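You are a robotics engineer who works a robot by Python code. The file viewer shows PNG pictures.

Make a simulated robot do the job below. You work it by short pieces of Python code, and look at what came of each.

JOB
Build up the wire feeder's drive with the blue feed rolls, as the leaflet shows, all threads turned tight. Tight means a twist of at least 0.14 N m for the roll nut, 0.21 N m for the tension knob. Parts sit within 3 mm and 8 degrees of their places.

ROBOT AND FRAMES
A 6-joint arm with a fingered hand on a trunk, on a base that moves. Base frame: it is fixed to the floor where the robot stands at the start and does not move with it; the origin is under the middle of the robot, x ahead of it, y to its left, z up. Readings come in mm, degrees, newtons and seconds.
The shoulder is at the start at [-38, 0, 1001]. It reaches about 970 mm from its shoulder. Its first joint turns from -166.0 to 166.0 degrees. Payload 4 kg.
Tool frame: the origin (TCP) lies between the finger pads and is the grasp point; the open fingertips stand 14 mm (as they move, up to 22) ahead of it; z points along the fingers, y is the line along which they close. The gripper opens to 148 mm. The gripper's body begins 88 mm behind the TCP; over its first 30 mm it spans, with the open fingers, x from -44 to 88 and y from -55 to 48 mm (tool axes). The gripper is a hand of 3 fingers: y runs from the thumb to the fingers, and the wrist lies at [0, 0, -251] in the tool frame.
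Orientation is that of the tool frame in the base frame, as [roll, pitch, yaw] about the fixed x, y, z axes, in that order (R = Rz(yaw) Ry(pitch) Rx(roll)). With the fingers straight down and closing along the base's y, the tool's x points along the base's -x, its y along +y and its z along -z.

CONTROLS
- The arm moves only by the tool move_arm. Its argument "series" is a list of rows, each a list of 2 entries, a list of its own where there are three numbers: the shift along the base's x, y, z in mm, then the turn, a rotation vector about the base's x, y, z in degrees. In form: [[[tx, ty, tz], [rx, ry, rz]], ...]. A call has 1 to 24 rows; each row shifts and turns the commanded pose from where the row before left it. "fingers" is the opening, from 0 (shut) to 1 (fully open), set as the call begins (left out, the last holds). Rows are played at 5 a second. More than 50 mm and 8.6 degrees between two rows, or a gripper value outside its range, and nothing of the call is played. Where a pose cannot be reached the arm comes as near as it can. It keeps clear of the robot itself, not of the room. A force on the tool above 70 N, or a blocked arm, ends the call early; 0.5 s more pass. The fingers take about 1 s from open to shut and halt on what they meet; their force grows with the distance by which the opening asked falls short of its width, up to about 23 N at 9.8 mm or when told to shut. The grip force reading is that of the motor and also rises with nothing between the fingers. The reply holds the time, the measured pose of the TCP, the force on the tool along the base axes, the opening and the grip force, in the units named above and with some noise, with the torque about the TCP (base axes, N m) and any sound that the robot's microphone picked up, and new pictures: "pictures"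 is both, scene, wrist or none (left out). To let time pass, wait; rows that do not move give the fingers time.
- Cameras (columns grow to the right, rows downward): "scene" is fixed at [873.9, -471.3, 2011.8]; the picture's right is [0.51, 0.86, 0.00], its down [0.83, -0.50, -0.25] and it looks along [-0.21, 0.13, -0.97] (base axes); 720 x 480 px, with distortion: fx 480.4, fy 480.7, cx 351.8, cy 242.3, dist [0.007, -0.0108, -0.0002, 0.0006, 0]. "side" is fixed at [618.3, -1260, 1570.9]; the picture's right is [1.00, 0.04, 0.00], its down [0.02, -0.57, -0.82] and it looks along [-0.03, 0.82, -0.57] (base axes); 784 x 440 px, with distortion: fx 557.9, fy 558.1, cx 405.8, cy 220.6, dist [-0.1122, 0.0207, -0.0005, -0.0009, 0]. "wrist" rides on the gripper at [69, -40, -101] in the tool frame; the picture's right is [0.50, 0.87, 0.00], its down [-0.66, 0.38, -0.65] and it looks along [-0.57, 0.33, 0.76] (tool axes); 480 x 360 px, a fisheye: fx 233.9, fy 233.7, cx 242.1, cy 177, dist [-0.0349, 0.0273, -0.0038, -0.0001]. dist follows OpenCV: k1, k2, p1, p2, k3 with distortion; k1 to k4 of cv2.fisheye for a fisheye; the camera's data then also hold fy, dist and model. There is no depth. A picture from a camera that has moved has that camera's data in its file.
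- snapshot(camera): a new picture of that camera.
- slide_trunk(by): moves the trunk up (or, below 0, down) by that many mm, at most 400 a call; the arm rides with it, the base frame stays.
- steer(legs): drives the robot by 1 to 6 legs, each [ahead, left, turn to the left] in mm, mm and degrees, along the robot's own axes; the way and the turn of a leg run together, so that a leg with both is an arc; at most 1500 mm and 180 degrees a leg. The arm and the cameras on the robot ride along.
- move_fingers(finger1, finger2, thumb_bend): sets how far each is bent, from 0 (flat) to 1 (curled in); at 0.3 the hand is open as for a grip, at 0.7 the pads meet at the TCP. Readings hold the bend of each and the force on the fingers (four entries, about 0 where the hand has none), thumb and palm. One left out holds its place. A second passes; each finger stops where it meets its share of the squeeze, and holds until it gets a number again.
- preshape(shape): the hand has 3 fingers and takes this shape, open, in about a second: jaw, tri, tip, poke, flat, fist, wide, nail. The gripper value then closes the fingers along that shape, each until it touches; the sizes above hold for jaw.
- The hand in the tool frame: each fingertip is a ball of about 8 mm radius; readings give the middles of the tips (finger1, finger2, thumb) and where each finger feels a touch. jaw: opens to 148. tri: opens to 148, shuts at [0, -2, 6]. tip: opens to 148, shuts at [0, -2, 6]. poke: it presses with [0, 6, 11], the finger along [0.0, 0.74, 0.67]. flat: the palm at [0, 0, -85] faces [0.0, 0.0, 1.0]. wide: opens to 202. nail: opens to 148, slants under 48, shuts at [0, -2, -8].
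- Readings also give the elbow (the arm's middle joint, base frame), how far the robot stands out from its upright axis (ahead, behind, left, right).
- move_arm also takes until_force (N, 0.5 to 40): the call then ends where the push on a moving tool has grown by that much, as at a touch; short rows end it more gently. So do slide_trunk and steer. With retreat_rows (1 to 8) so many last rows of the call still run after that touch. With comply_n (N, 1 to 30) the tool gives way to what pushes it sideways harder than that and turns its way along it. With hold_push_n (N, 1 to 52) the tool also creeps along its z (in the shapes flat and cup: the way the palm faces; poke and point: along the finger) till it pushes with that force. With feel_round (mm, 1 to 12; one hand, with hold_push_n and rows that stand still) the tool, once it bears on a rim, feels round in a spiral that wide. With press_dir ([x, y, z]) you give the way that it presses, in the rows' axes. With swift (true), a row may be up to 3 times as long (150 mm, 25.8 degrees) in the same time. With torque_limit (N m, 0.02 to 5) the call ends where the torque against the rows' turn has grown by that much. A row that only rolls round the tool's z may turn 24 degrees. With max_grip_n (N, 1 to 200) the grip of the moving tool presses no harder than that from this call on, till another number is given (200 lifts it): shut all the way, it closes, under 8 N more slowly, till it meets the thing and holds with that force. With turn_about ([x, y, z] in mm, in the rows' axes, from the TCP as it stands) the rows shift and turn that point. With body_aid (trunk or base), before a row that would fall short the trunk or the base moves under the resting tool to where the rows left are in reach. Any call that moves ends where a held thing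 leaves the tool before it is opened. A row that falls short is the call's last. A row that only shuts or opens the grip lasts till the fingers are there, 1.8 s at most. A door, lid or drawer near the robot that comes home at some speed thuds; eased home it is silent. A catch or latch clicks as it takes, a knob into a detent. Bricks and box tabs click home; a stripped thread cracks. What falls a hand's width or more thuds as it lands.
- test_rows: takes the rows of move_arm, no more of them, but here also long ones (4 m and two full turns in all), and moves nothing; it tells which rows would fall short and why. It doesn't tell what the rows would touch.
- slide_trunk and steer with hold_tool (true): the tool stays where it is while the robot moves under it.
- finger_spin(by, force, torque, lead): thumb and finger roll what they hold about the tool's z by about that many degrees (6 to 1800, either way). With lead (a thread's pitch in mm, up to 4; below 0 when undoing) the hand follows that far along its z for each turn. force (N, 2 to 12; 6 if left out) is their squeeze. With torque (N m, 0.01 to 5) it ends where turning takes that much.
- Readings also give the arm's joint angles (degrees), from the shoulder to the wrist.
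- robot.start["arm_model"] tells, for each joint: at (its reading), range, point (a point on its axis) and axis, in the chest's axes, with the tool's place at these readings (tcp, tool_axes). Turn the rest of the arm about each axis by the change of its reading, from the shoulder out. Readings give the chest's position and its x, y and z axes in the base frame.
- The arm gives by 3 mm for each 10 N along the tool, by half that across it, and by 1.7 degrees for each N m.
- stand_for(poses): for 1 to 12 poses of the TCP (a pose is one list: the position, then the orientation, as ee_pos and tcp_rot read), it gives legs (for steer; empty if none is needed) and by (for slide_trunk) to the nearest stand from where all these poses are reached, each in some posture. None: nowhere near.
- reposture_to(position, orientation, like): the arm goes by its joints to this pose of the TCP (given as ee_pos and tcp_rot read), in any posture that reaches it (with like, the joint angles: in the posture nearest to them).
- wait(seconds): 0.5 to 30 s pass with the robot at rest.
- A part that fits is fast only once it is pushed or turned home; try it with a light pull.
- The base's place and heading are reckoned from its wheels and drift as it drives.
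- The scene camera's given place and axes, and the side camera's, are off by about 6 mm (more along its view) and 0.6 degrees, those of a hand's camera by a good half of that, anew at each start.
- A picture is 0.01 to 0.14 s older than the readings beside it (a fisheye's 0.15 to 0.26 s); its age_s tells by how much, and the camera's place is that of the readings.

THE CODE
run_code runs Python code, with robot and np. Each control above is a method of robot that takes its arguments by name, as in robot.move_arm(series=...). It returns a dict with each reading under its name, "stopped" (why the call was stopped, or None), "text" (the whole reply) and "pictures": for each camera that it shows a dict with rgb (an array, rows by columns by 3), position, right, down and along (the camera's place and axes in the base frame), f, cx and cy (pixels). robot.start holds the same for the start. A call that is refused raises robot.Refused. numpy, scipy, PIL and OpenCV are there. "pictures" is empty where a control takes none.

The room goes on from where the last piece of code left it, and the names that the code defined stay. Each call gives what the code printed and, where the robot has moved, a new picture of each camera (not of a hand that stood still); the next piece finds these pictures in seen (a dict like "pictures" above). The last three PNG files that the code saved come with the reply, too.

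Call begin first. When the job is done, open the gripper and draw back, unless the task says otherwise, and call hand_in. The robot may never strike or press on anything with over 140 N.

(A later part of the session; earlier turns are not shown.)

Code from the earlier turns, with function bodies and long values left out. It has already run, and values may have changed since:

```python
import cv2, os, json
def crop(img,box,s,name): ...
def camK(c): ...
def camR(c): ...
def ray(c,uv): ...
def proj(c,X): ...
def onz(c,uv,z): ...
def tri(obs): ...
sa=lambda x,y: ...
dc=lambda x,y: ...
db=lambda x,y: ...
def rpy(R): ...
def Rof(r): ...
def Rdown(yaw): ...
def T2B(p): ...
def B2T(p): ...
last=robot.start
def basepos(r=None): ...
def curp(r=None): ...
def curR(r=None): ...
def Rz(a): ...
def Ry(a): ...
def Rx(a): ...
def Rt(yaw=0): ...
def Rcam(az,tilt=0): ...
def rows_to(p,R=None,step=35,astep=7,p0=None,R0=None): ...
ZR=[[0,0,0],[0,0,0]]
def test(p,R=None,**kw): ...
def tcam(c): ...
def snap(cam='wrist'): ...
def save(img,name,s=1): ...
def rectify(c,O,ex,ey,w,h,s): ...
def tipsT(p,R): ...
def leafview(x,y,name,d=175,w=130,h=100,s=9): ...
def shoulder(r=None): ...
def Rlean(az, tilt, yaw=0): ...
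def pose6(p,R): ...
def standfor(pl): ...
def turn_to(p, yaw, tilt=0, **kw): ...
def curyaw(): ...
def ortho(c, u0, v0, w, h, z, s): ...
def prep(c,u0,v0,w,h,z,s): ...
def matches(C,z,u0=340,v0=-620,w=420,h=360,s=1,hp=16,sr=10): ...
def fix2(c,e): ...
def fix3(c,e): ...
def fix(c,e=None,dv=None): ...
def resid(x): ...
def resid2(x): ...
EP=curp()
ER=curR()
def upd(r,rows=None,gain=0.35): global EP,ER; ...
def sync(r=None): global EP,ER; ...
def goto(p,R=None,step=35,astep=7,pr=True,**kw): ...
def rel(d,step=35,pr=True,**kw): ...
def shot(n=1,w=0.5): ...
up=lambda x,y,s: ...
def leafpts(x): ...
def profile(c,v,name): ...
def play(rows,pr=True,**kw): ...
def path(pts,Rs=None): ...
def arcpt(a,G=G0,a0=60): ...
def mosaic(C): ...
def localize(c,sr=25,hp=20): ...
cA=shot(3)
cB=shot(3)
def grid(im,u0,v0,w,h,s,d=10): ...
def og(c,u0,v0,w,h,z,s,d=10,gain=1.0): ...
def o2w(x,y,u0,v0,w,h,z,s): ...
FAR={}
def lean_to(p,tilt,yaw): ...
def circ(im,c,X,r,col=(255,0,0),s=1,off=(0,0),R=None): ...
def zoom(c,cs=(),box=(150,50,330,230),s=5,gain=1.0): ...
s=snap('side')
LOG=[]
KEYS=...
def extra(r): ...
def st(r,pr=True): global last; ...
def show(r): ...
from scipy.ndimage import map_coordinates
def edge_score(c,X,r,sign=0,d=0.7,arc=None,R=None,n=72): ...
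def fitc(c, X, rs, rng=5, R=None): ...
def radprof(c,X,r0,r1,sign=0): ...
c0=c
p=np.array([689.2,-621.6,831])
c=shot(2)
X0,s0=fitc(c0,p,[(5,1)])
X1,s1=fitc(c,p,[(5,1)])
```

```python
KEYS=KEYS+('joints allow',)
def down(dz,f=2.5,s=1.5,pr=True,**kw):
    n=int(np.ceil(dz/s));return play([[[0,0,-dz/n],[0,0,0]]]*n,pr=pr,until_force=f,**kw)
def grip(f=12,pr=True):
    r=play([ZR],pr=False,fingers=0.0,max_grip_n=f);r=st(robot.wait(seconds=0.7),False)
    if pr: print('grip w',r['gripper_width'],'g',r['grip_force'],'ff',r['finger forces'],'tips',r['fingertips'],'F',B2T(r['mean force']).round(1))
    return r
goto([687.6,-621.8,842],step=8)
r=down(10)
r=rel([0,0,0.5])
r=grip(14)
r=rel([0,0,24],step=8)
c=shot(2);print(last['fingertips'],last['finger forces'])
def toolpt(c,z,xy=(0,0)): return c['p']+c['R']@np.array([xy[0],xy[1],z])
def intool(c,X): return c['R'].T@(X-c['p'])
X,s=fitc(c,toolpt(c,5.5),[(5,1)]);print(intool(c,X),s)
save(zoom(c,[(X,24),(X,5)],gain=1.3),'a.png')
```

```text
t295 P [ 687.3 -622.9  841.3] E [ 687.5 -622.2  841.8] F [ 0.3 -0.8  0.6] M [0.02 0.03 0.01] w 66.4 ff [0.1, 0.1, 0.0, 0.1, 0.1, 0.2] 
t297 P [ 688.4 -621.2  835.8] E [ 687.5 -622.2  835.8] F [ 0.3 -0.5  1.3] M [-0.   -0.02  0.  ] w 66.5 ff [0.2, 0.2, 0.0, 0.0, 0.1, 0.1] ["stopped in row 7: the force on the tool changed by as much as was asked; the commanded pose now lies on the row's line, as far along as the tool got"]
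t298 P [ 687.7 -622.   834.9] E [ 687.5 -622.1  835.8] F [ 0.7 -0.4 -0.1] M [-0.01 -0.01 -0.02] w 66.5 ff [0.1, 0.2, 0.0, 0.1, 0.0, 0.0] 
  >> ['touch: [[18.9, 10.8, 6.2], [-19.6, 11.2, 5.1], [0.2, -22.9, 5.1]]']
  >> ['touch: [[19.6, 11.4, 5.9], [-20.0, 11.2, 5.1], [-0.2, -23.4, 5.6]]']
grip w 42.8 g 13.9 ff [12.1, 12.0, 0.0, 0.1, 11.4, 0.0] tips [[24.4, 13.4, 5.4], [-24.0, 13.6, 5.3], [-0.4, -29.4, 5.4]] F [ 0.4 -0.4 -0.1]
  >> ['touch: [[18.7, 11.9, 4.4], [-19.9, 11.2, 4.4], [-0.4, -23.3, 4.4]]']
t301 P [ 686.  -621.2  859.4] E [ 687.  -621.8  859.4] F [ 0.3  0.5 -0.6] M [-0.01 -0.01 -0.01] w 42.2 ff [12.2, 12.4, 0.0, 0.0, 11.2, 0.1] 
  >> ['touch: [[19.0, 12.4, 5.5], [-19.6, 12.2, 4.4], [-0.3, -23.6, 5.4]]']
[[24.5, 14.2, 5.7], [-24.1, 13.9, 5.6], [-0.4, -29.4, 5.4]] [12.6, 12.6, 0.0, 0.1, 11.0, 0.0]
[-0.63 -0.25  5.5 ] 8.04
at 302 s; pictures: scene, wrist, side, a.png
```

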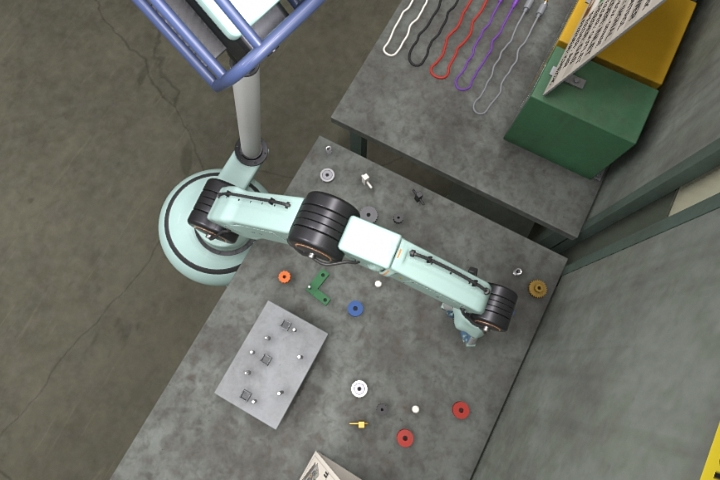

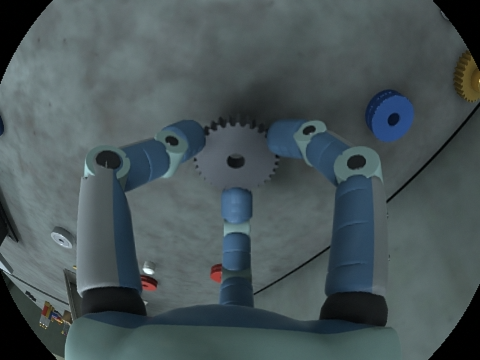

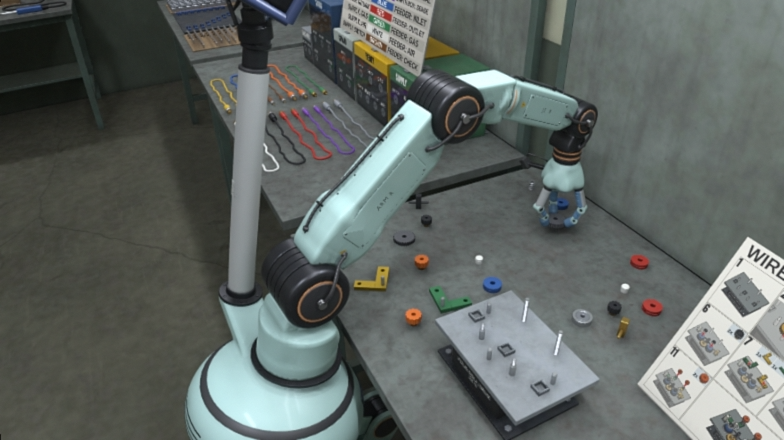

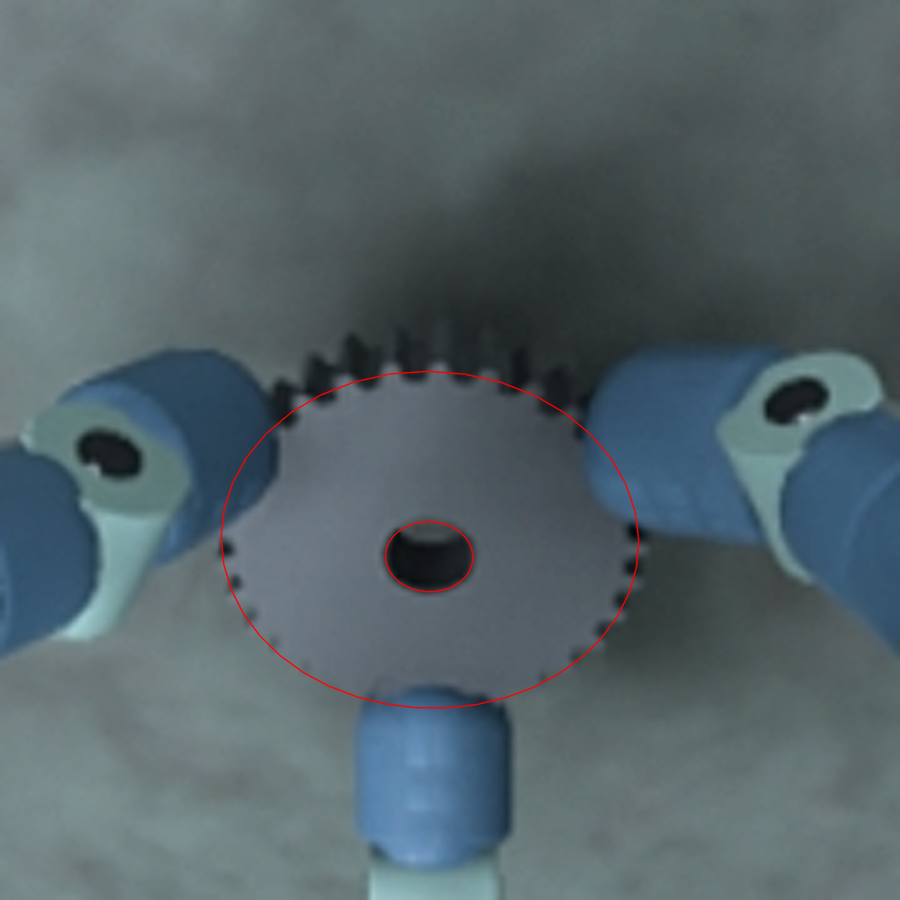

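```python
KEYS=KEYS+('touch:',)
def setdown(xy,z,w,R=None,zs=880):
    if EP[2]<zs: goto([EP[0],EP[1],zs],step=15,pr=False)
    goto([xy[0],xy[1],zs],R,step=25,pr=False)
    goto([xy[0],xy[1],z+5],step=12,pr=False)
    r=down(9,f=2.5)
    play([ZR]*2,fingers=w/148,pr=False)
    goto([xy[0],xy[1],zs],step=12,pr=False)
setdown((530,-700),835.8,66)
p=FAR['blue2'].copy();p[2]=832.3
goto([p[0]-15,p[1],880],Rlean(10,1.5,-85),fingers=56/148)
goto([p[0],p[1],858],step=10)
c=shot(2);print(last['joint angles'])
X,s=fitc(c,p,[(5.2,1),(19,0)]);print(X,s,radprof(c,X,3,24))
save(zoom(c,[(X,19),(X,5.2)],gain=1.3),'a.png')
```

```text
t307 P [ 531.3 -698.9  833.7] E [ 530.8 -700.   833.7] F [-0.3 -0.1  0.7] M [ 0.03 -0.02  0.  ] w 43.0 ff [13.5, 13.7, 0.1, 0.0, 10.9, 0.1] ["stopped in row 6: the force on the tool changed by as much as was asked; the commanded pose now lies on the row's line, as far along as the tool got"]
t312 P [ 754.  -547.4  881.7] E [ 754.2 -548.2  880.6] F [-1.4 -0.1  0.1] M [ 0.03 -0.01 -0.02] w 55.8 ff [0.0, 0.0, 0.0, 0.0, 0.0, 0.0] 
t313 P [ 770.1 -549.2  858.4] E [ 769.6 -548.8  858.1] F [-1.  -0.9 -0.1] M [0.03 0.03 0.  ] w 55.8 ff [0.0, 0.1, 0.0, 0.0, 0.0, 0.0] 
[-11.1, 52.0, 0.0, 27.9, -2.3, 86.6, 7.0]
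[ 770.47 -546.78  832.3 ] 15.37 [(np.float64(5.2), np.float32(7.8)), (np.float64(18.6), np.float32(6.0))]
at 314 s; pictures: scene, wrist, side, a.png
```

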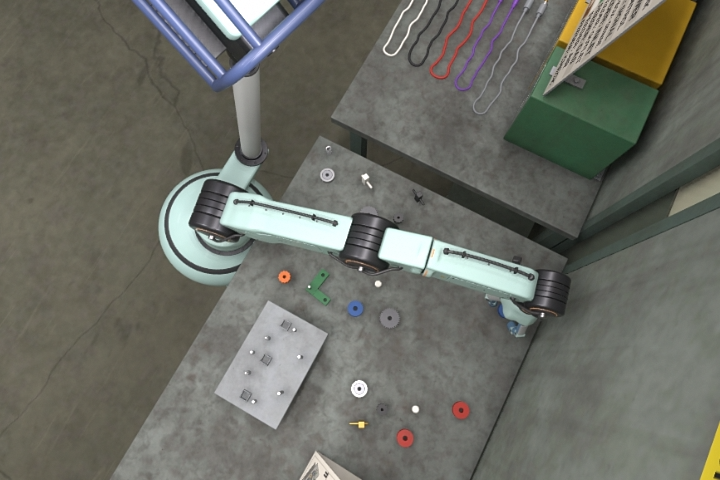

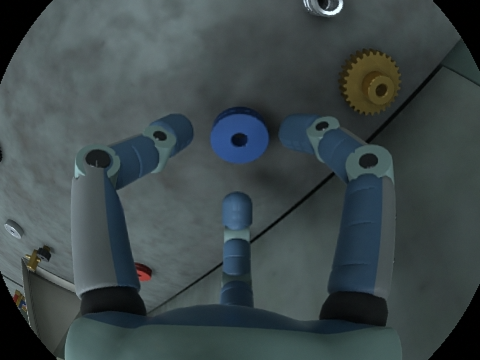

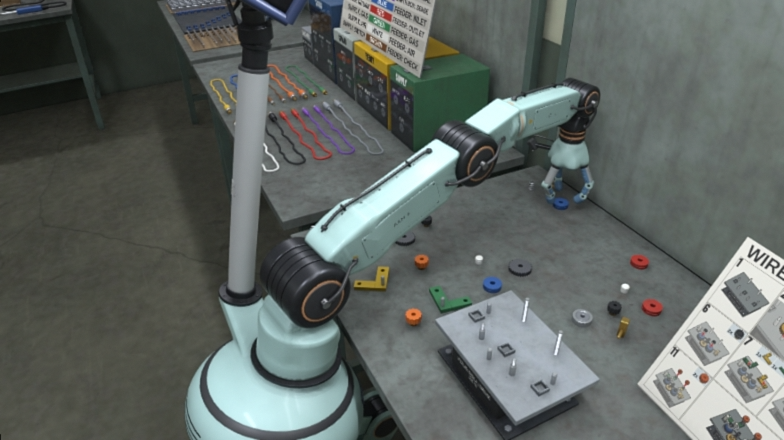

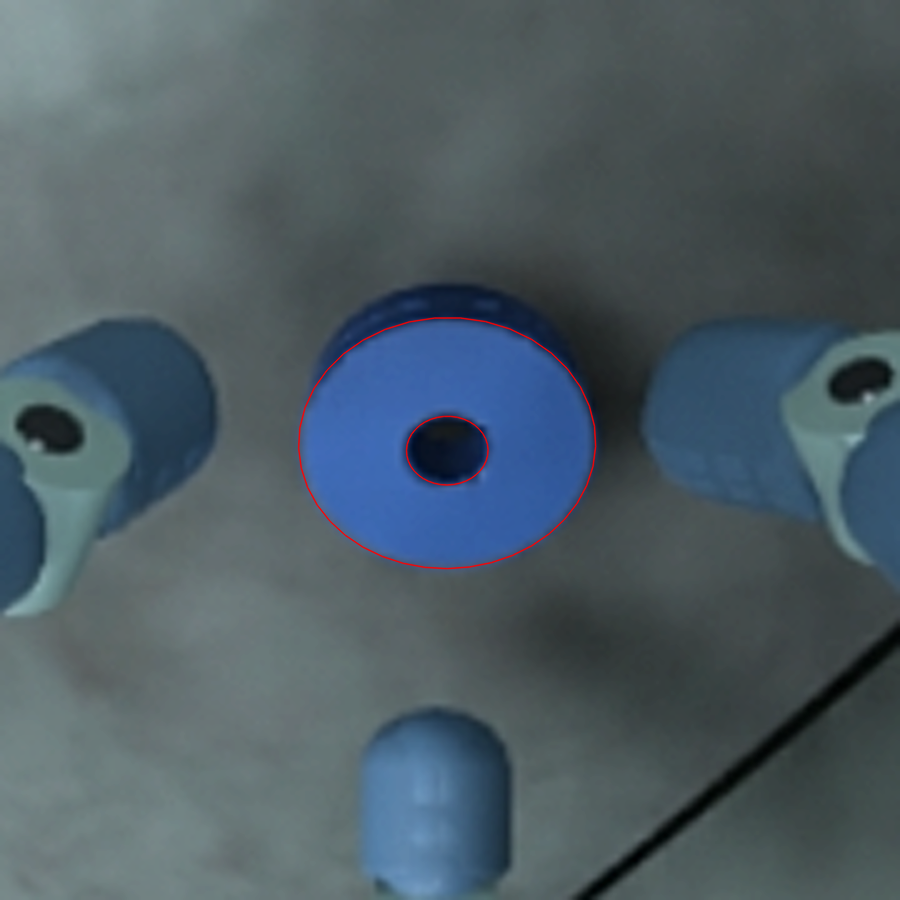

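```python
print(tri([(c,proj(c,X)),(cA,proj(cA,FAR['blue2'])),(cB,proj(cB,FAR['blue2']))]))
goto([770.6,-547.6,842],Rlean(10,0.7,-85),step=8)
r=down(10);r=rel([0,0,0.5],pr=False);zp=EP[2]
r=grip(14)
r=rel([-5,0,24],step=8)
setdown((530,-600),zp,56)
p=FAR['spring2'].copy()
goto([p[0]-20,p[1]-8,900],Rlean(19,4,-75),fingers=36/148)
goto([p[0],p[1],872],step=10)
c=shot(2);print(last['joint angles'])
save(zoom(c,[(p,8),(np.r_[p[:2],820.3],8,(0,255,0))],gain=1.3),'a.png')
```

```text
(array([ 770.76, -547.7 ,  831.08]), [0.3, 0.6, 0.5])
t314 P [ 771.3 -547.5  844. ] E [ 770.9 -547.6  842.7] F [-1.2 -0.   0.4] M [0.01 0.01 0.  ] w 55.8 ff [0.0, 0.0, 0.0, 0.0, 0.1, 0.1] 
t316 P [ 770.2 -547.3  834.6] E [ 770.9 -547.6  834.6] F [-0.6 -1.   0.6] M [0.02 0.03 0.  ] w 56.2 ff [0.1, 0.0, 0.0, 0.1, 0.8, 0.1] ["stopped in row 7: the force on the tool changed by as much as was asked; the commanded pose now lies on the row's line, as far along as the tool got"]
grip w 33.9 g 9.8 ff [8.6, 8.7, 0.0, 0.1, 9.4, 0.0] tips [[20.8, 12.2, 4.6], [-20.7, 12.1, 5.5], [0.5, -22.9, 5.2]] F [-0.1 -0.1  0. ]
t321 P [ 765.6 -547.3  859. ] E [ 765.2 -547.8  859.3] F [ 0.  -0.6 -1.2] M [-0.05 -0.01  0.  ] w 33.5 ff [11.8, 11.7, 0.0, 0.1, 12.3, 0.0] 
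t327 P [ 531.7 -598.3  834.8] E [ 530.3 -599.8  834.8] F [-0.4 -0.   1.8] M [-0.01  0.04  0.  ] w 33.6 ff [12.2, 12.2, 0.0, 0.0, 13.1, 0.1] ["stopped in row 6: the force on the tool changed by as much as was asked; the commanded pose now lies on the row's line, as far along as the tool got"]
t332 P [ 734.8 -458.6  899.1] E [ 734.  -458.7  899.7] F [0.7 0.3 1.1] M [-0.    0.01  0.03] w 34.1 ff [0.0, 0.0, 0.0, 0.0, 0.0, 0.0] 
t333 P [ 753.  -452.1  870.8] E [ 753.4 -451.3  871.6] F [ 0.4 -0.1 -0.4] M [ 0.01 -0.02  0.02] w 34.1 ff [0.1, 0.0, 0.1, 0.0, 0.1, 0.0] 
[-19.8, 51.8, 0.0, 27.0, -4.2, 85.5, 5.2]
at 333 s; pictures: scene, wrist, side, a.png
```

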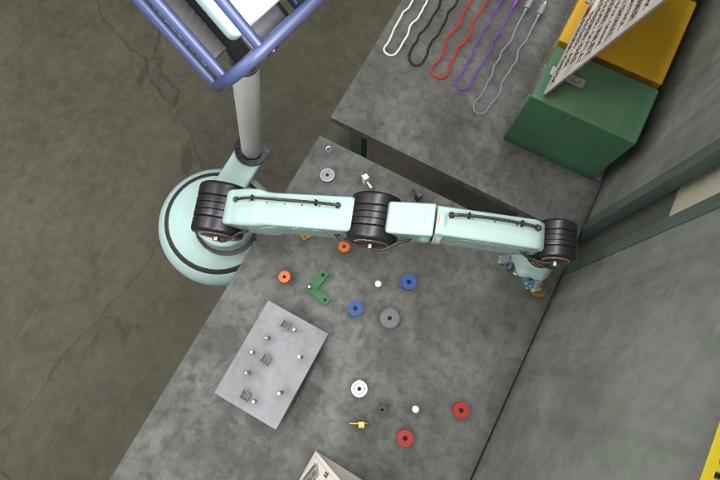

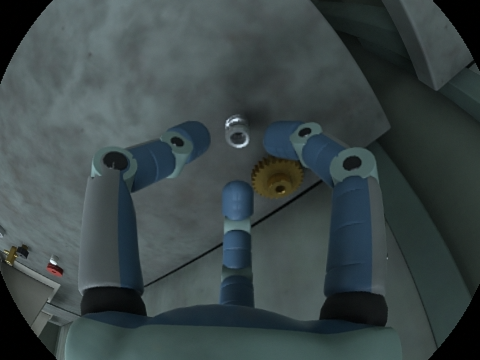

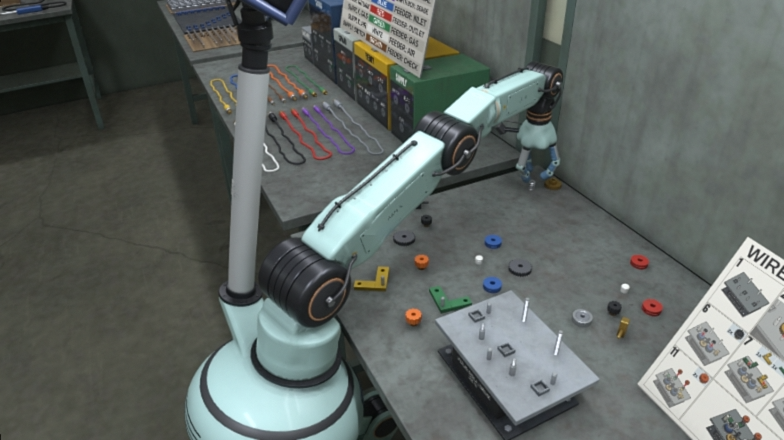

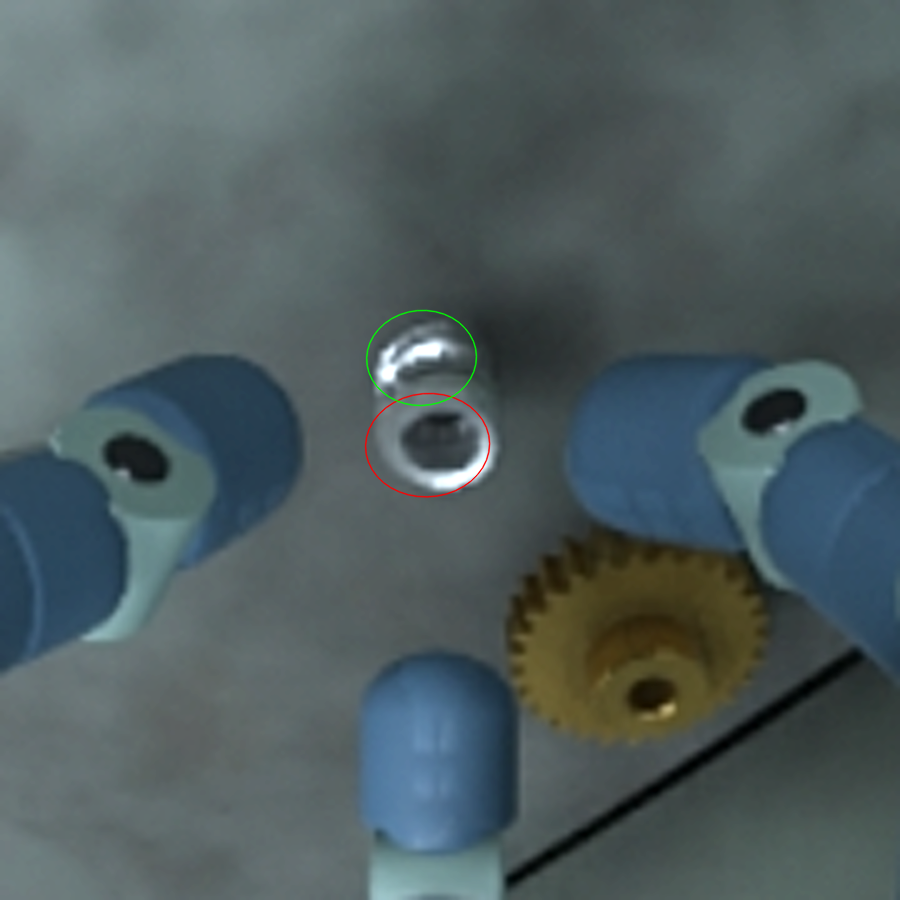

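```python
zp_=lambda x,y,box=(150,50),s=5:(box[0]+(x+.5)/s-.5,box[1]+(y+.5)/s-.5)
X,e=tri([(c,zp_(438,441)),(cA,proj(cA,FAR['spring2'])),(cB,proj(cB,FAR['spring2']))]);print(X,e,onz(c,zp_(438,441),X[2]))
X=onz(c,zp_(438,441),X[2])
R=Rlean(19,3,-75);tp=np.r_[X[:2],834]-R@np.array([0,0,6])
goto(tp+[0,0,25],R,step=8)
goto(tp,R,step=5,until_force=2.5)
r=grip(6);r=st(robot.wait(seconds=0.7))
r=rel([-6,-2,24],step=8)
c=shot(2);save(zoom(c,gain=1.3),'a.png');print(last['fingertips'],last['finger forces'])
```

```text
[ 754.46 -449.77  843.06] [0.1, 0.3, 0.3] [ 754.56 -449.68  843.06]
t334 P [ 754.3 -448.8  866.6] E [ 754.3 -449.4  865.6] F [ 0.   0.4 -0.2] M [0.01 0.   0.01] w 34.1 ff [0.0, 0.0, 0.1, 0.1, 0.1, 0.0] 
t336 P [ 755.1 -449.2  839.8] E [ 754.6 -449.6  839.9] F [-0.8 -0.5  0.7] M [-0.01  0.02 -0.02] w 34.1 ff [0.0, 0.0, 0.0, 0.0, 0.0, 0.0] 
grip w 12.0 g 4.9 ff [3.9, 5.2, 0.0, 0.0, 4.5, 0.0] tips [[11.3, 6.9, 5.1], [-13.1, 7.8, 6.4], [0.2, -12.5, 6.4]] F [-0.1  0.2  0.1]
t338 P [ 755.1 -449.1  839.9] E [ 754.8 -449.4  839.9] F [ 0.4 -0.2  0.2] M [-0.04  0.01 -0.03] w 11.4 ff [4.4, 6.1, 0.0, 0.1, 5.1, 0.0] 
t340 P [ 749.  -450.6  863.8] E [ 748.9 -451.1  863.9] F [ 1.   0.1 -0.6] M [-0.02  0.    0.  ] w 11.8 ff [4.7, 6.3, 0.1, 0.0, 5.3, 0.1] 
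[[11.9, 7.3, 5.7], [-13.2, 7.4, 6.1], [0.2, -12.5, 6.4]] [4.7, 6.3, 0.1, 0.0, 5.3, 0.1]
at 340 s; pictures: scene, wrist, side, a.png
```

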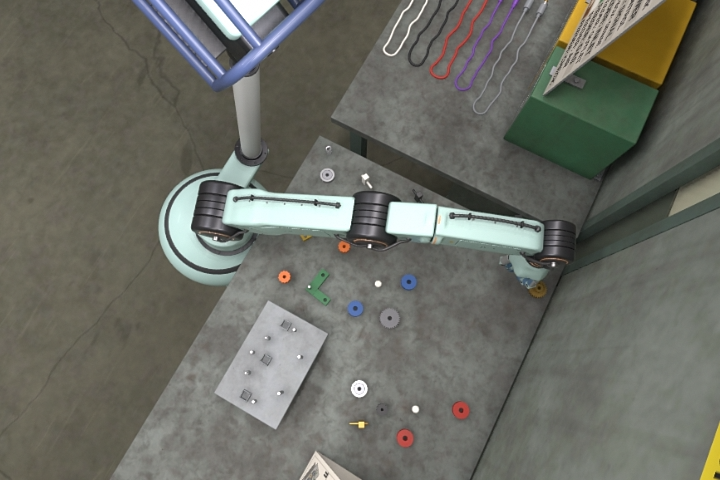

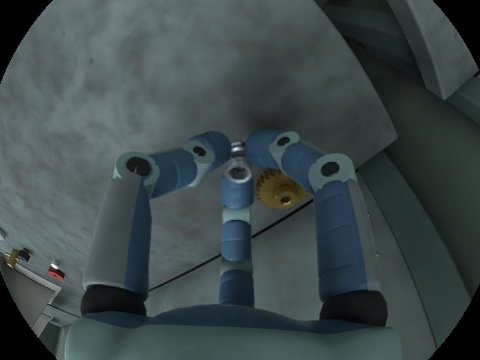

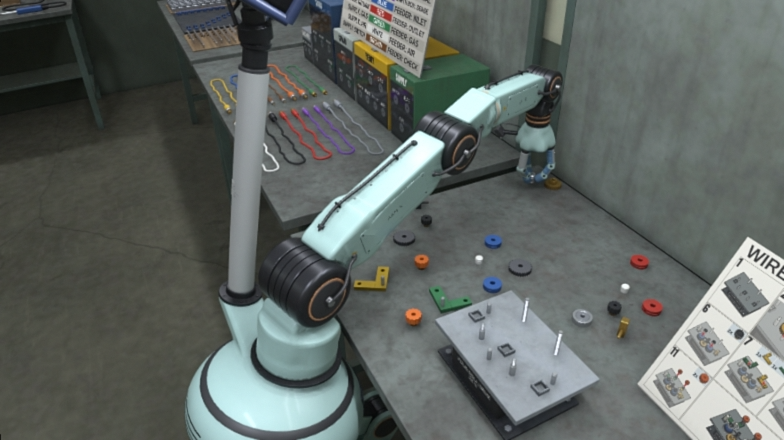

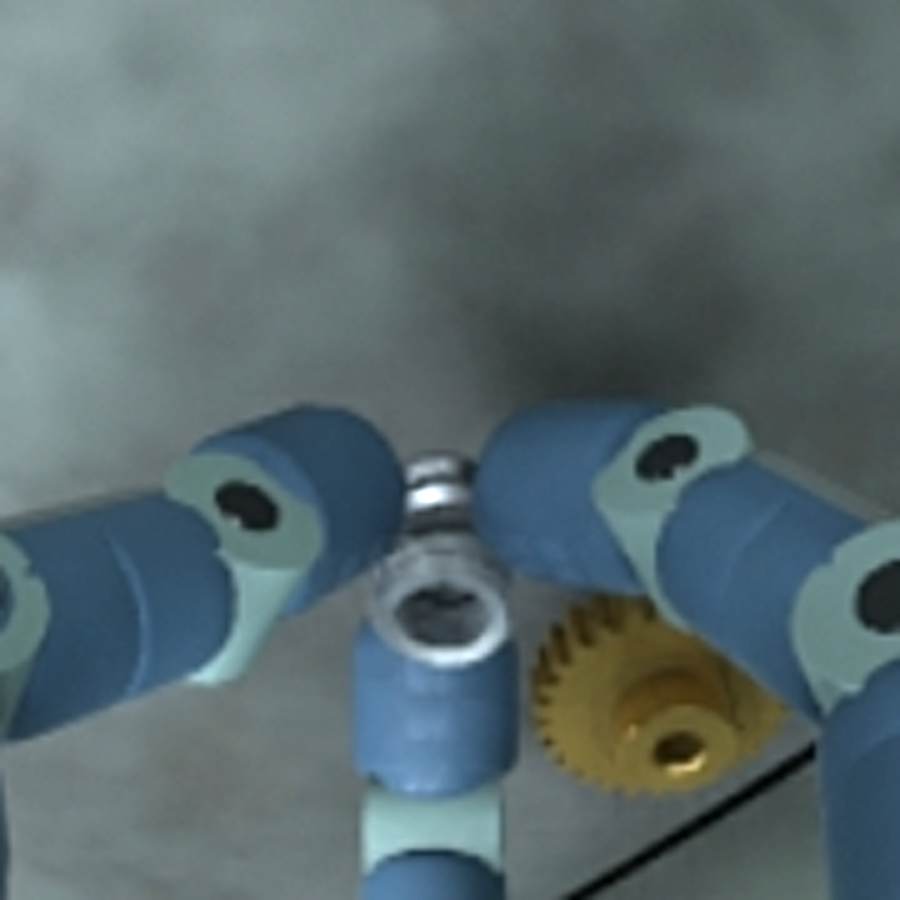

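```python
setdown((530,-510),840,36,Rlean(19,2,-75),zs=885)
p=np.array([815,-464,830.])
R=Rlean(16.5,12,-73.5)
tp=np.r_[p[:2],829]-R@np.array([0,17.5,6]);print(tp)
goto(tp+[-70,-20,50],R,fingers=0.45)
r=st(robot.move_fingers(thumb_bend=1.0,finger1=0.505,finger2=0.505),False);r=st(robot.wait(seconds=0.6));print(r['fingertips'])
print(test(tp+[0,0,25],R))
goto(tp+[0,0,25],R,step=15)
c=shot(2);print(last['joint angles'],last['fingertips'])
X,s=fitc(c,[815,-464,840.3],[(4.2,1)]);print(X,s,radprof(c,X,3,14))
save(zoom(c,[(X,4.2),(X,10),(X-[0,0,10],23.3,(0,255,0))],gain=1.5),'a.png')
```

```text
t347 P [ 530.1 -509.6  839.5] E [ 529.9 -510.3  839.5] F [-0.5 -0.9  0.9] M [-0.03  0.01 -0.04] w 11.4 ff [4.5, 6.8, 0.0, 0.0, 5.6, 0.0] ["stopped in row 6: the force on the tool changed by as much as was asked; the commanded pose now lies on the row's line, as far along as the tool got"]
[ 797.39 -469.22  831.23]
t351 P [ 728.1 -487.8  882.1] E [ 727.6 -488.7  881.5] F [ 0.2 -0.4 -0.2] M [-0.02 -0.02  0.03] w 66.5 ff [0.0, 0.0, 0.1, 0.0, 0.0, 0.0] 
t353 P [ 727.4 -487.9  882.2] E [ 727.6 -488.7  881.5] F [ 0.1  0.1 -0.6] M [-0.01 -0.01  0.02] w 35.0 ff [0.0, 0.0, 0.0, 0.0, 0.0, 0.0] 
[[38.2, 22.2, 6.1], [-38.6, 21.9, 5.9], [0.0, -7.5, -6.0]]
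every row is in reach
fingertips at the last pose, as now bent (base frame): [[913.0, 42.0, 853.0], [969.0, -10.0, 854.0], [920.0, -6.0, 859.0]]
t354 P [ 797.8 -468.8  854.8] E [ 797.5 -469.1  855.7] F [ 0.3 -0.2 -0.2] M [-0.01  0.01  0.  ] w 32.1 ff [0.1, 0.0, 0.0, 0.0, 0.0, 0.0] 
[-17.1, 52.4, 0.0, 29.2, -3.7, 74.8, 0.8] [[38.2, 22.2, 6.1], [-38.6, 21.9, 5.9], [0.5, 23.6, -29.2]]
[ 816.52 -462.87  840.3 ] 6.88 [(np.float64(4.1), np.float32(6.0))]
at 355 s; pictures: scene, wrist, side, a.png
```

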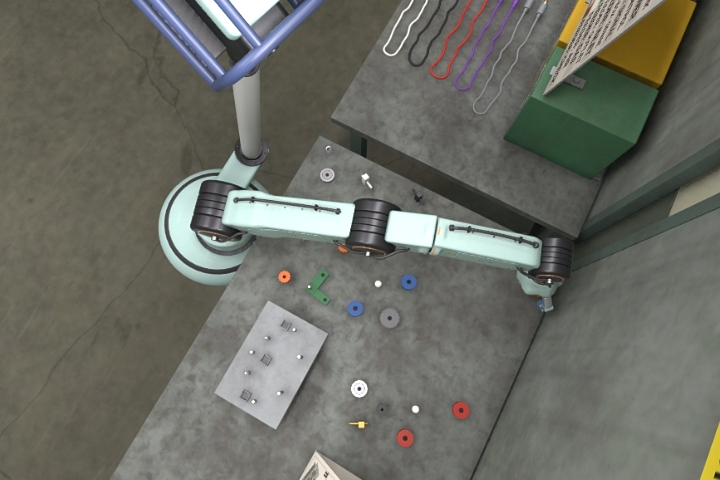

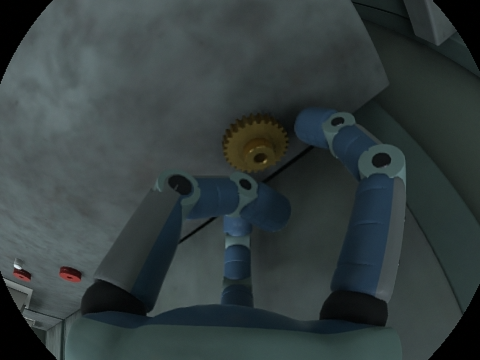

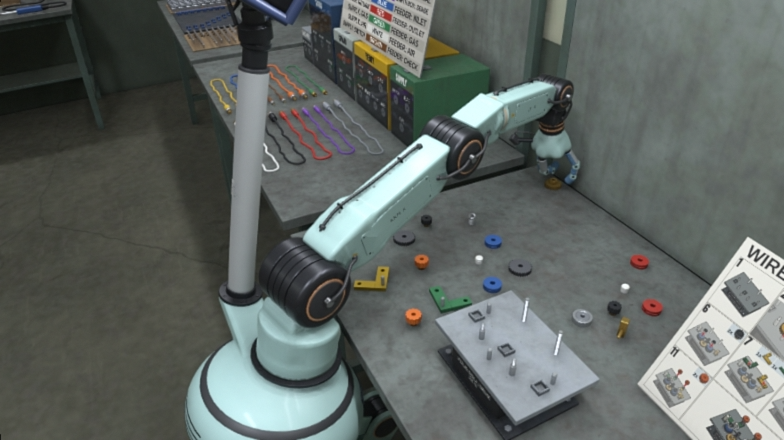

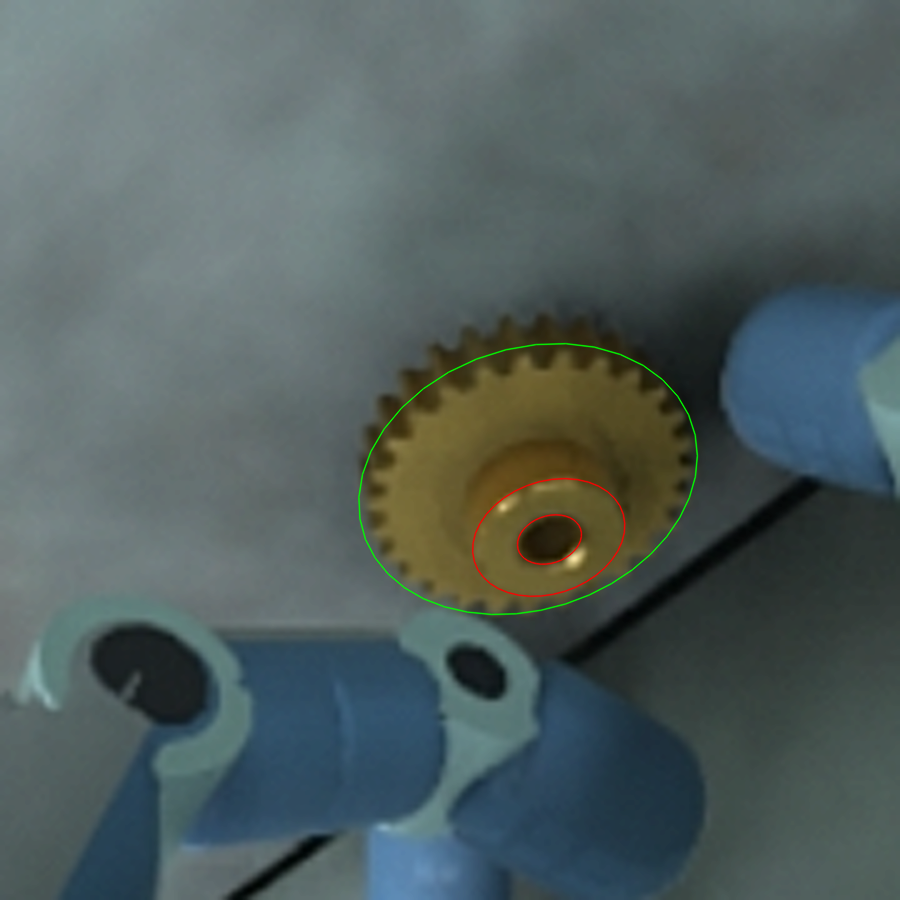

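```python
tp=np.r_[816.2,-463.1,829]-R@np.array([0,17.5,6])
goto(tp+[0,0,7],R,step=6,until_force=3)
r=down(11);r=rel([0,0,0.5],pr=False);zp=EP[2];print(r['fingertips'])
r=st(robot.move_fingers(finger1=0.58,finger2=0.58),False);r=st(robot.wait(seconds=1));print(r['fingertips'],r['bend'])
```

```text
t356 P [ 798.  -468.6  837.9] E [ 798.4 -468.4  838.1] F [-0.  -0.8  0.6] M [ 0.   -0.01  0.02] w 42.3 ff [0.0, 0.1, 0.0, 0.1, 0.0, 0.1] 
t358 P [ 798.  -468.6  830. ] E [ 798.4 -468.4  830. ] F [-0.1 -0.   2.6] M [ 0.07 -0.02 -0.01] w 44.3 ff [1.8, 0.0, 0.1, 0.1, 0.0, 0.0] ["stopped in row 8: the force on the tool changed by as much as was asked; the commanded pose now lies on the row's line, as far along as the tool got"]
[[39.7, 22.5, 6.0], [-39.1, 21.3, 6.6], [-0.3, 27.8, -38.4]]
t361 P [ 799.6 -468.8  832.5] E [ 798.5 -468.4  830.9] F [0.4 0.1 1.9] M [-0.01 -0.03  0.03] w 40.4 ff [0.5, 1.9, 0.1, 0.0, 0.0, 0.1] 
[[30.9, 18.0, 5.8], [-28.1, 15.1, 5.6], [-0.1, 28.1, -39.2]] [0.55, 0.57, 1.0]
at 361 s; pictures: scene, wrist, side
```

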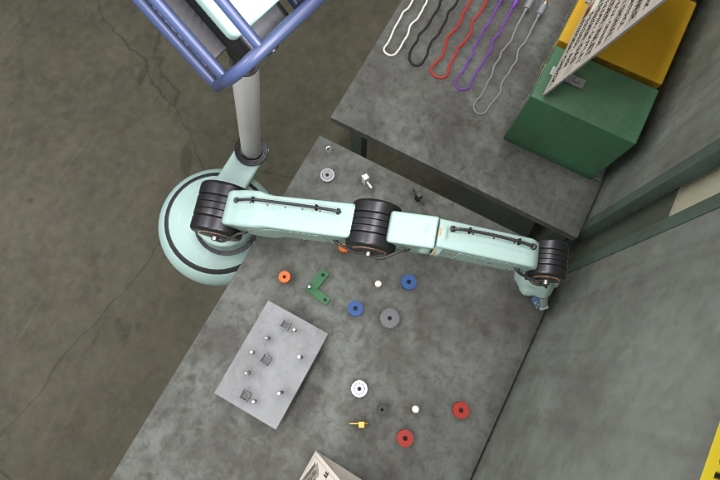

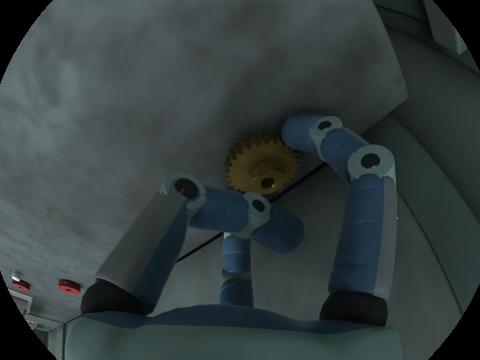

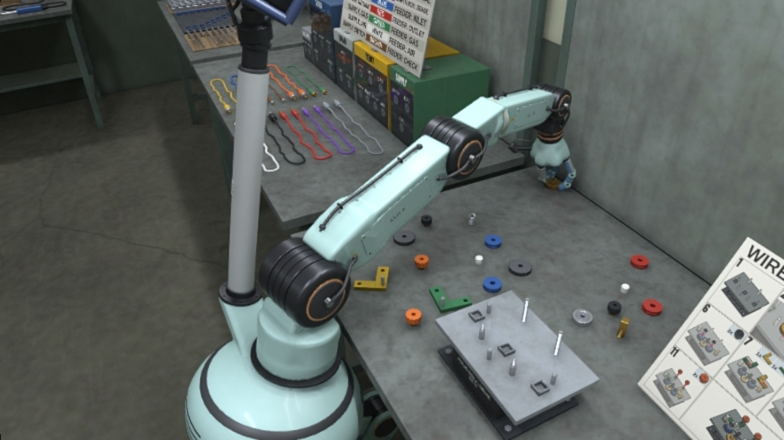

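```python
r=rel([0,0,1.0])
r=st(robot.move_fingers(finger1=0.61,finger2=0.61),False);r=st(robot.wait(seconds=1));print(r['fingertips'],r['bend'],[l for l in r['text'].split('\n') if l.startswith('touch')])
if min(r['finger forces'][:2])>2:
    r=rel([-20,-6,2],step=4)
    r=st(robot.wait(seconds=0.5));print(r['fingertips'])
```

```text
t362 P [ 799.6 -468.8  832.8] E [ 798.9 -468.5  832.2] F [0.5 0.9 1.3] M [ 0.03  0.02 -0.01] w 39.9 ff [1.3, 0.3, 0.0, 0.0, 0.0, 0.1] 
t364 P [ 797.2 -469.   832.6] E [ 798.9 -468.5  832.2] F [-0.1  0.1  2.5] M [-0.07 -0.05  0.  ] w 40.4 ff [1.2, 3.8, 0.0, 0.1, 0.1, 0.0] 
[[29.1, 15.1, 6.4], [-25.8, 14.0, 6.6], [0.2, 29.1, -39.0]] [0.57, 0.58, 1.0] ['touch: [[22.2, 15.3, 6.4], [-24.7, 10.7, 13.3], -]']
at 364 s; pictures: scene, wrist, side
```

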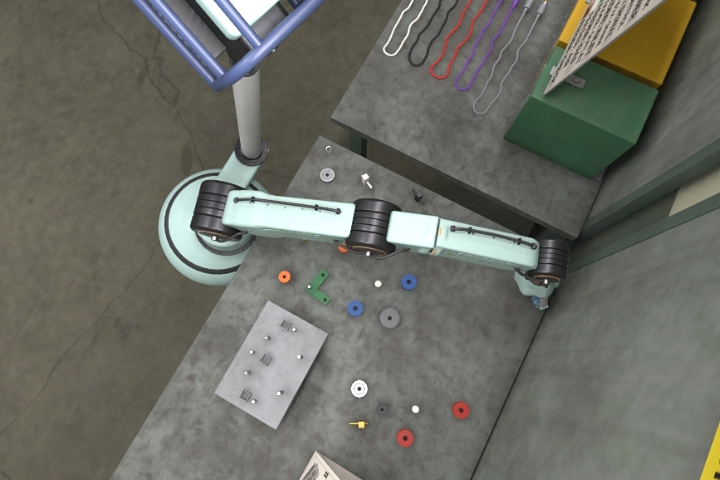

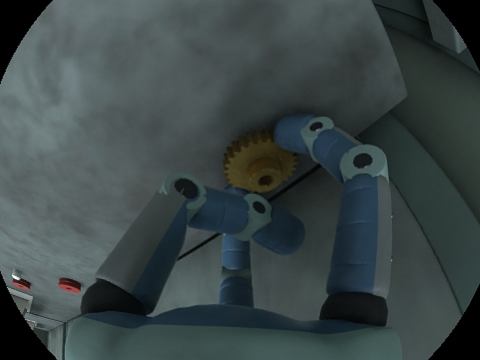

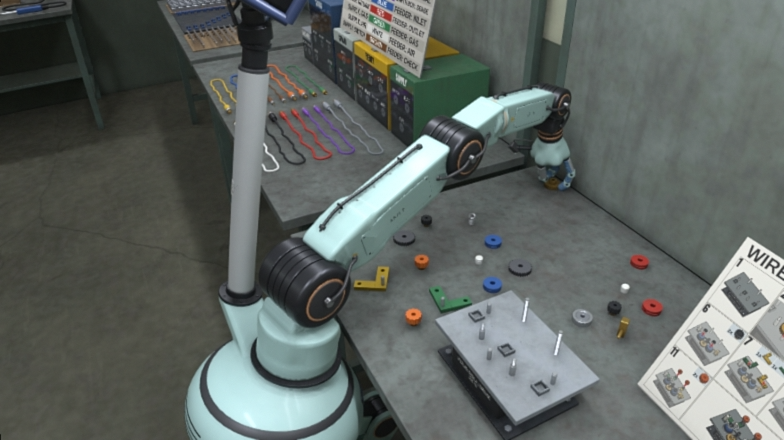

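```python
def touch(r=None): return [l for l in (r or last)['text'].split('\n') if l.startswith('touch')]
r=rel([0,0,1.2]);print(touch())
r=st(robot.move_fingers(finger1=0.66,finger2=0.66),False);r=st(robot.wait(seconds=1));print(r['fingertips'],r['bend'],touch())
if min(r['finger forces'][:2])>2:
    r=rel([-20,-6,2],step=4)
    r=st(robot.wait(seconds=0.5));print(r['fingertips'],touch())
```

```text
t365 P [ 796.9 -468.8  832.6] E [ 798.2 -468.6  833.1] F [-0.5  1.2  1. ] M [-0.01  0.01 -0.02] w 39.9 ff [1.3, 1.2, 0.1, 0.0, 0.0, 0.1] 
['touch: [[24.0, 14.2, 8.7], [-23.6, 13.3, 9.6], -]']
t367 P [ 799.3 -469.2  834.4] E [ 798.2 -468.6  833.1] F [-0.3  0.2  2.5] M [-0.03 -0.02  0.01] w 40.8 ff [2.3, 2.6, 0.0, 0.0, 0.1, 0.0] 
[[27.3, 15.1, 7.2], [-25.9, 14.4, 8.4], [-0.4, 28.7, -39.2]] [0.57, 0.58, 1.0] ['touch: [[23.1, 14.9, 9.0], [-24.2, 13.1, 12.4], -]']
t367 P [ 799.1 -469.3  834.5] E [ 799.1 -469.3  834.5] F [0.4 0.  0.2] M [-0.03 -0.01 -0.02] w 40.7 ff [1.3, 1.7, 0.0, 0.1, 0.1, 0.1] ['stopped in row 1: the held thing left the tool; the commanded pose is now the measured one']
t368 P [ 799.  -469.2  834.6] E [ 799.1 -469.3  834.5] F [-0.7 -0.   0.5] M [0.01 0.   0.01] w 40.0 ff [2.0, 1.5, 0.0, 0.0, 0.0, 0.0] 
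[[29.1, 14.8, 7.8], [-27.1, 15.7, 7.4], [0.1, 28.7, -37.9]] ['touch: [[22.8, 13.9, 9.3], [-20.9, 14.7, 7.4], -]']
at 368 s; pictures: scene, wrist, side
```

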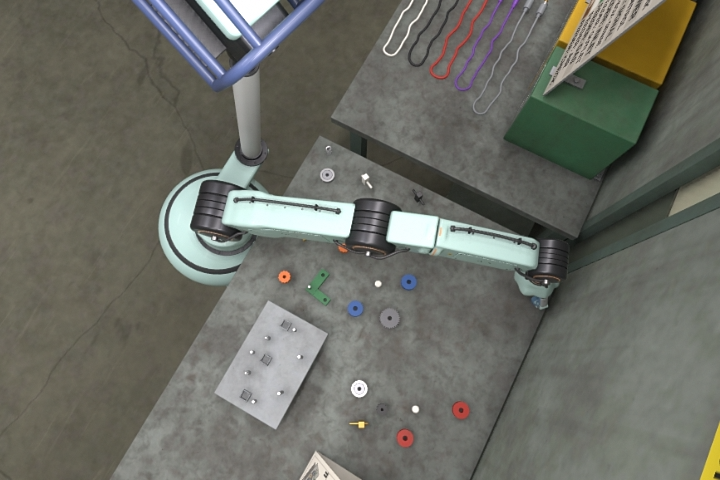

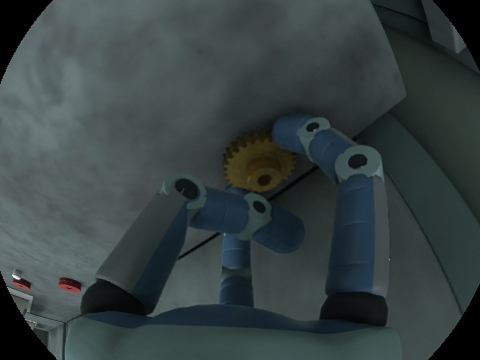

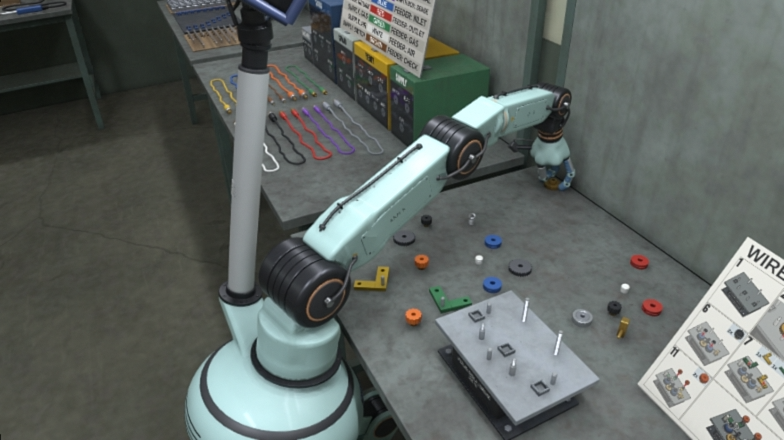

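```python
r=rel([-15,-4.5,0],step=3)
r=st(robot.wait(seconds=0.5));print(r['fingertips'],touch())
if min(r['finger forces'][:2])>0.8:
    r=rel([-85,-25,0],step=5)
    r=st(robot.wait(seconds=0.5));print(r['fingertips'],touch())
```

```text
t370 P [ 785.8 -472.   835.4] E [ 785.8 -472.   835.4] F [-1.1 -0.4  0.6] M [-0.   -0.07  0.02] w 40.9 ff [1.7, 1.7, 0.0, 0.0, 0.1, 0.0] ['stopped in row 6: the held thing left the tool; the commanded pose is now the measured one']
t370 P [ 785.8 -471.9  835.4] E [ 785.8 -472.   835.4] F [ 0.1 -0.2  1. ] M [-0.    0.01  0.01] w 40.8 ff [1.6, 1.6, 0.0, 0.0, 0.1, 0.0] 
[[26.6, 14.8, 7.3], [-27.1, 15.7, 7.4], [-0.3, 29.2, -39.0]] ['touch: [[22.2, 14.4, 9.1], [-21.1, 15.7, 9.3], -]']
t372 P [ 759.6 -479.7  835.2] E [ 759.6 -479.7  835.2] F [ 0.5 -0.2  0.4] M [ 0.01 -0.01  0.06] w 41.1 ff [1.7, 1.3, 0.0, 0.0, 0.1, 0.0] ['stopped in row 8: the held thing left the tool; the commanded pose is now the measured one']
t373 P [ 759.8 -479.8  834.7] E [ 759.6 -479.7  835.2] F [-0.3  0.4  0.3] M [ 0.    0.04 -0.01] w 41.3 ff [1.2, 1.1, 0.1, 0.0, 0.0, 0.1] 
[[28.0, 14.8, 8.0], [-27.1, 15.7, 7.4], [-0.3, 29.2, -39.0]] ['touch: [[21.7, 15.3, 8.2], [-20.1, 14.5, 7.6], -]']
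at 373 s; pictures: scene, wrist, side
```

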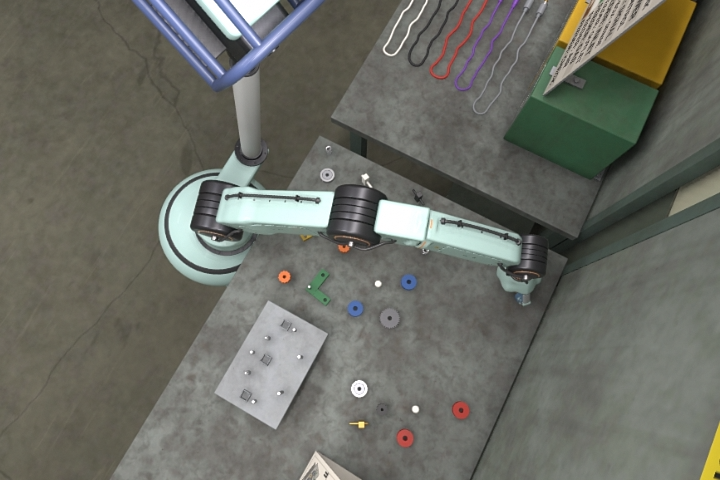

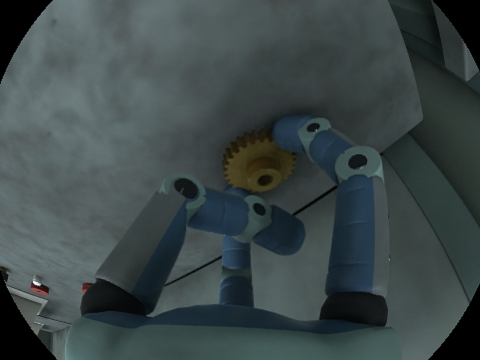

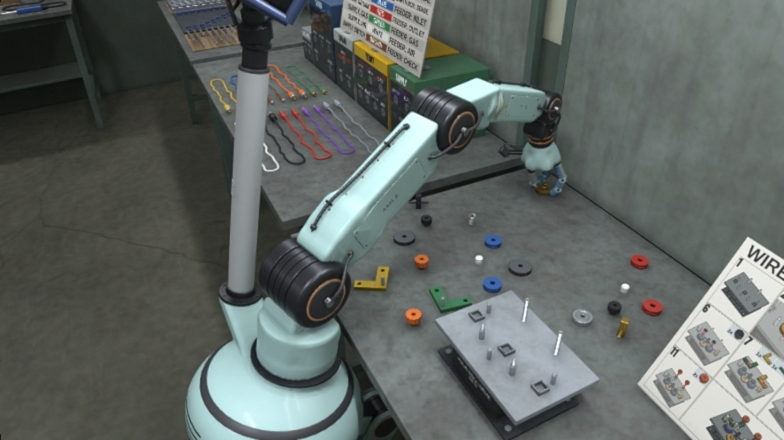

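```python
for i in range(8):
    if EP[0]<692: break
    r=goto([688,-501,834.5],None,step=5,pr=False)
    if min(r['finger forces'][:2])<0.3: break
r=st(robot.wait(seconds=0.5));pp=EP+ER@np.array([0,15.5,6]);print(pp)
r=st(robot.move_fingers(finger1=0.49,finger2=0.49),False)
rel([0,0,50],step=10)
sync(robot.preshape(shape='tip'))
goto([pp[0],pp[1],885],Rt(-80),fingers=62/148)
goto([pp[0],pp[1],864],step=10)
c=shot(2)
X,s=fitc(c,[pp[0],pp[1],840.3],[(4.1,1)],rng=8);print(X,s,radprof(c,X,3,14))
save(zoom(c,[(X,4.2),(X,10),(X-[0,0,10],22.5,(0,255,0))],gain=1.5),'a.png')
```

```text
t377 P [ 687.4 -500.2  833.8] E [ 687.8 -500.7  834.3] F [0.3 0.2 0.1] M [ 0.02  0.02 -0.04] w 41.2 ff [1.4, 1.1, 0.0, 0.1, 0.0, 0.1] 
[ 703.52 -496.12  831.55]
t379 P [ 688.4 -500.4  884.4] E [ 688.  -500.6  884.3] F [-0.2  0.3 -0.3] M [ 0.01 -0.01 -0.03] w 45.8 ff [0.1, 0.0, 0.0, 0.1, 0.1, 0.0] 
t381 P [ 703.8 -496.4  884.7] E [ 703.6 -496.2  884.9] F [ 0.3 -0.2 -0.3] M [-0.02 -0.03  0.01] w 105.3 ff [0.0, 0.0, 0.0, 0.0, 0.0, 0.0] 
t382 P [ 702.6 -495.8  864.2] E [ 703.2 -496.   864.1] F [-0.3 -0.1 -0.4] M [ 0.   -0.01  0.02] w 60.2 ff [0.1, 0.1, 0.0, 0.0, 0.0, 0.0] 
[ 705.92 -494.1   840.3 ] 9.15 [(np.float64(4.2), np.float32(8.0))]
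at 383 s; pictures: scene, wrist, side, a.png
```

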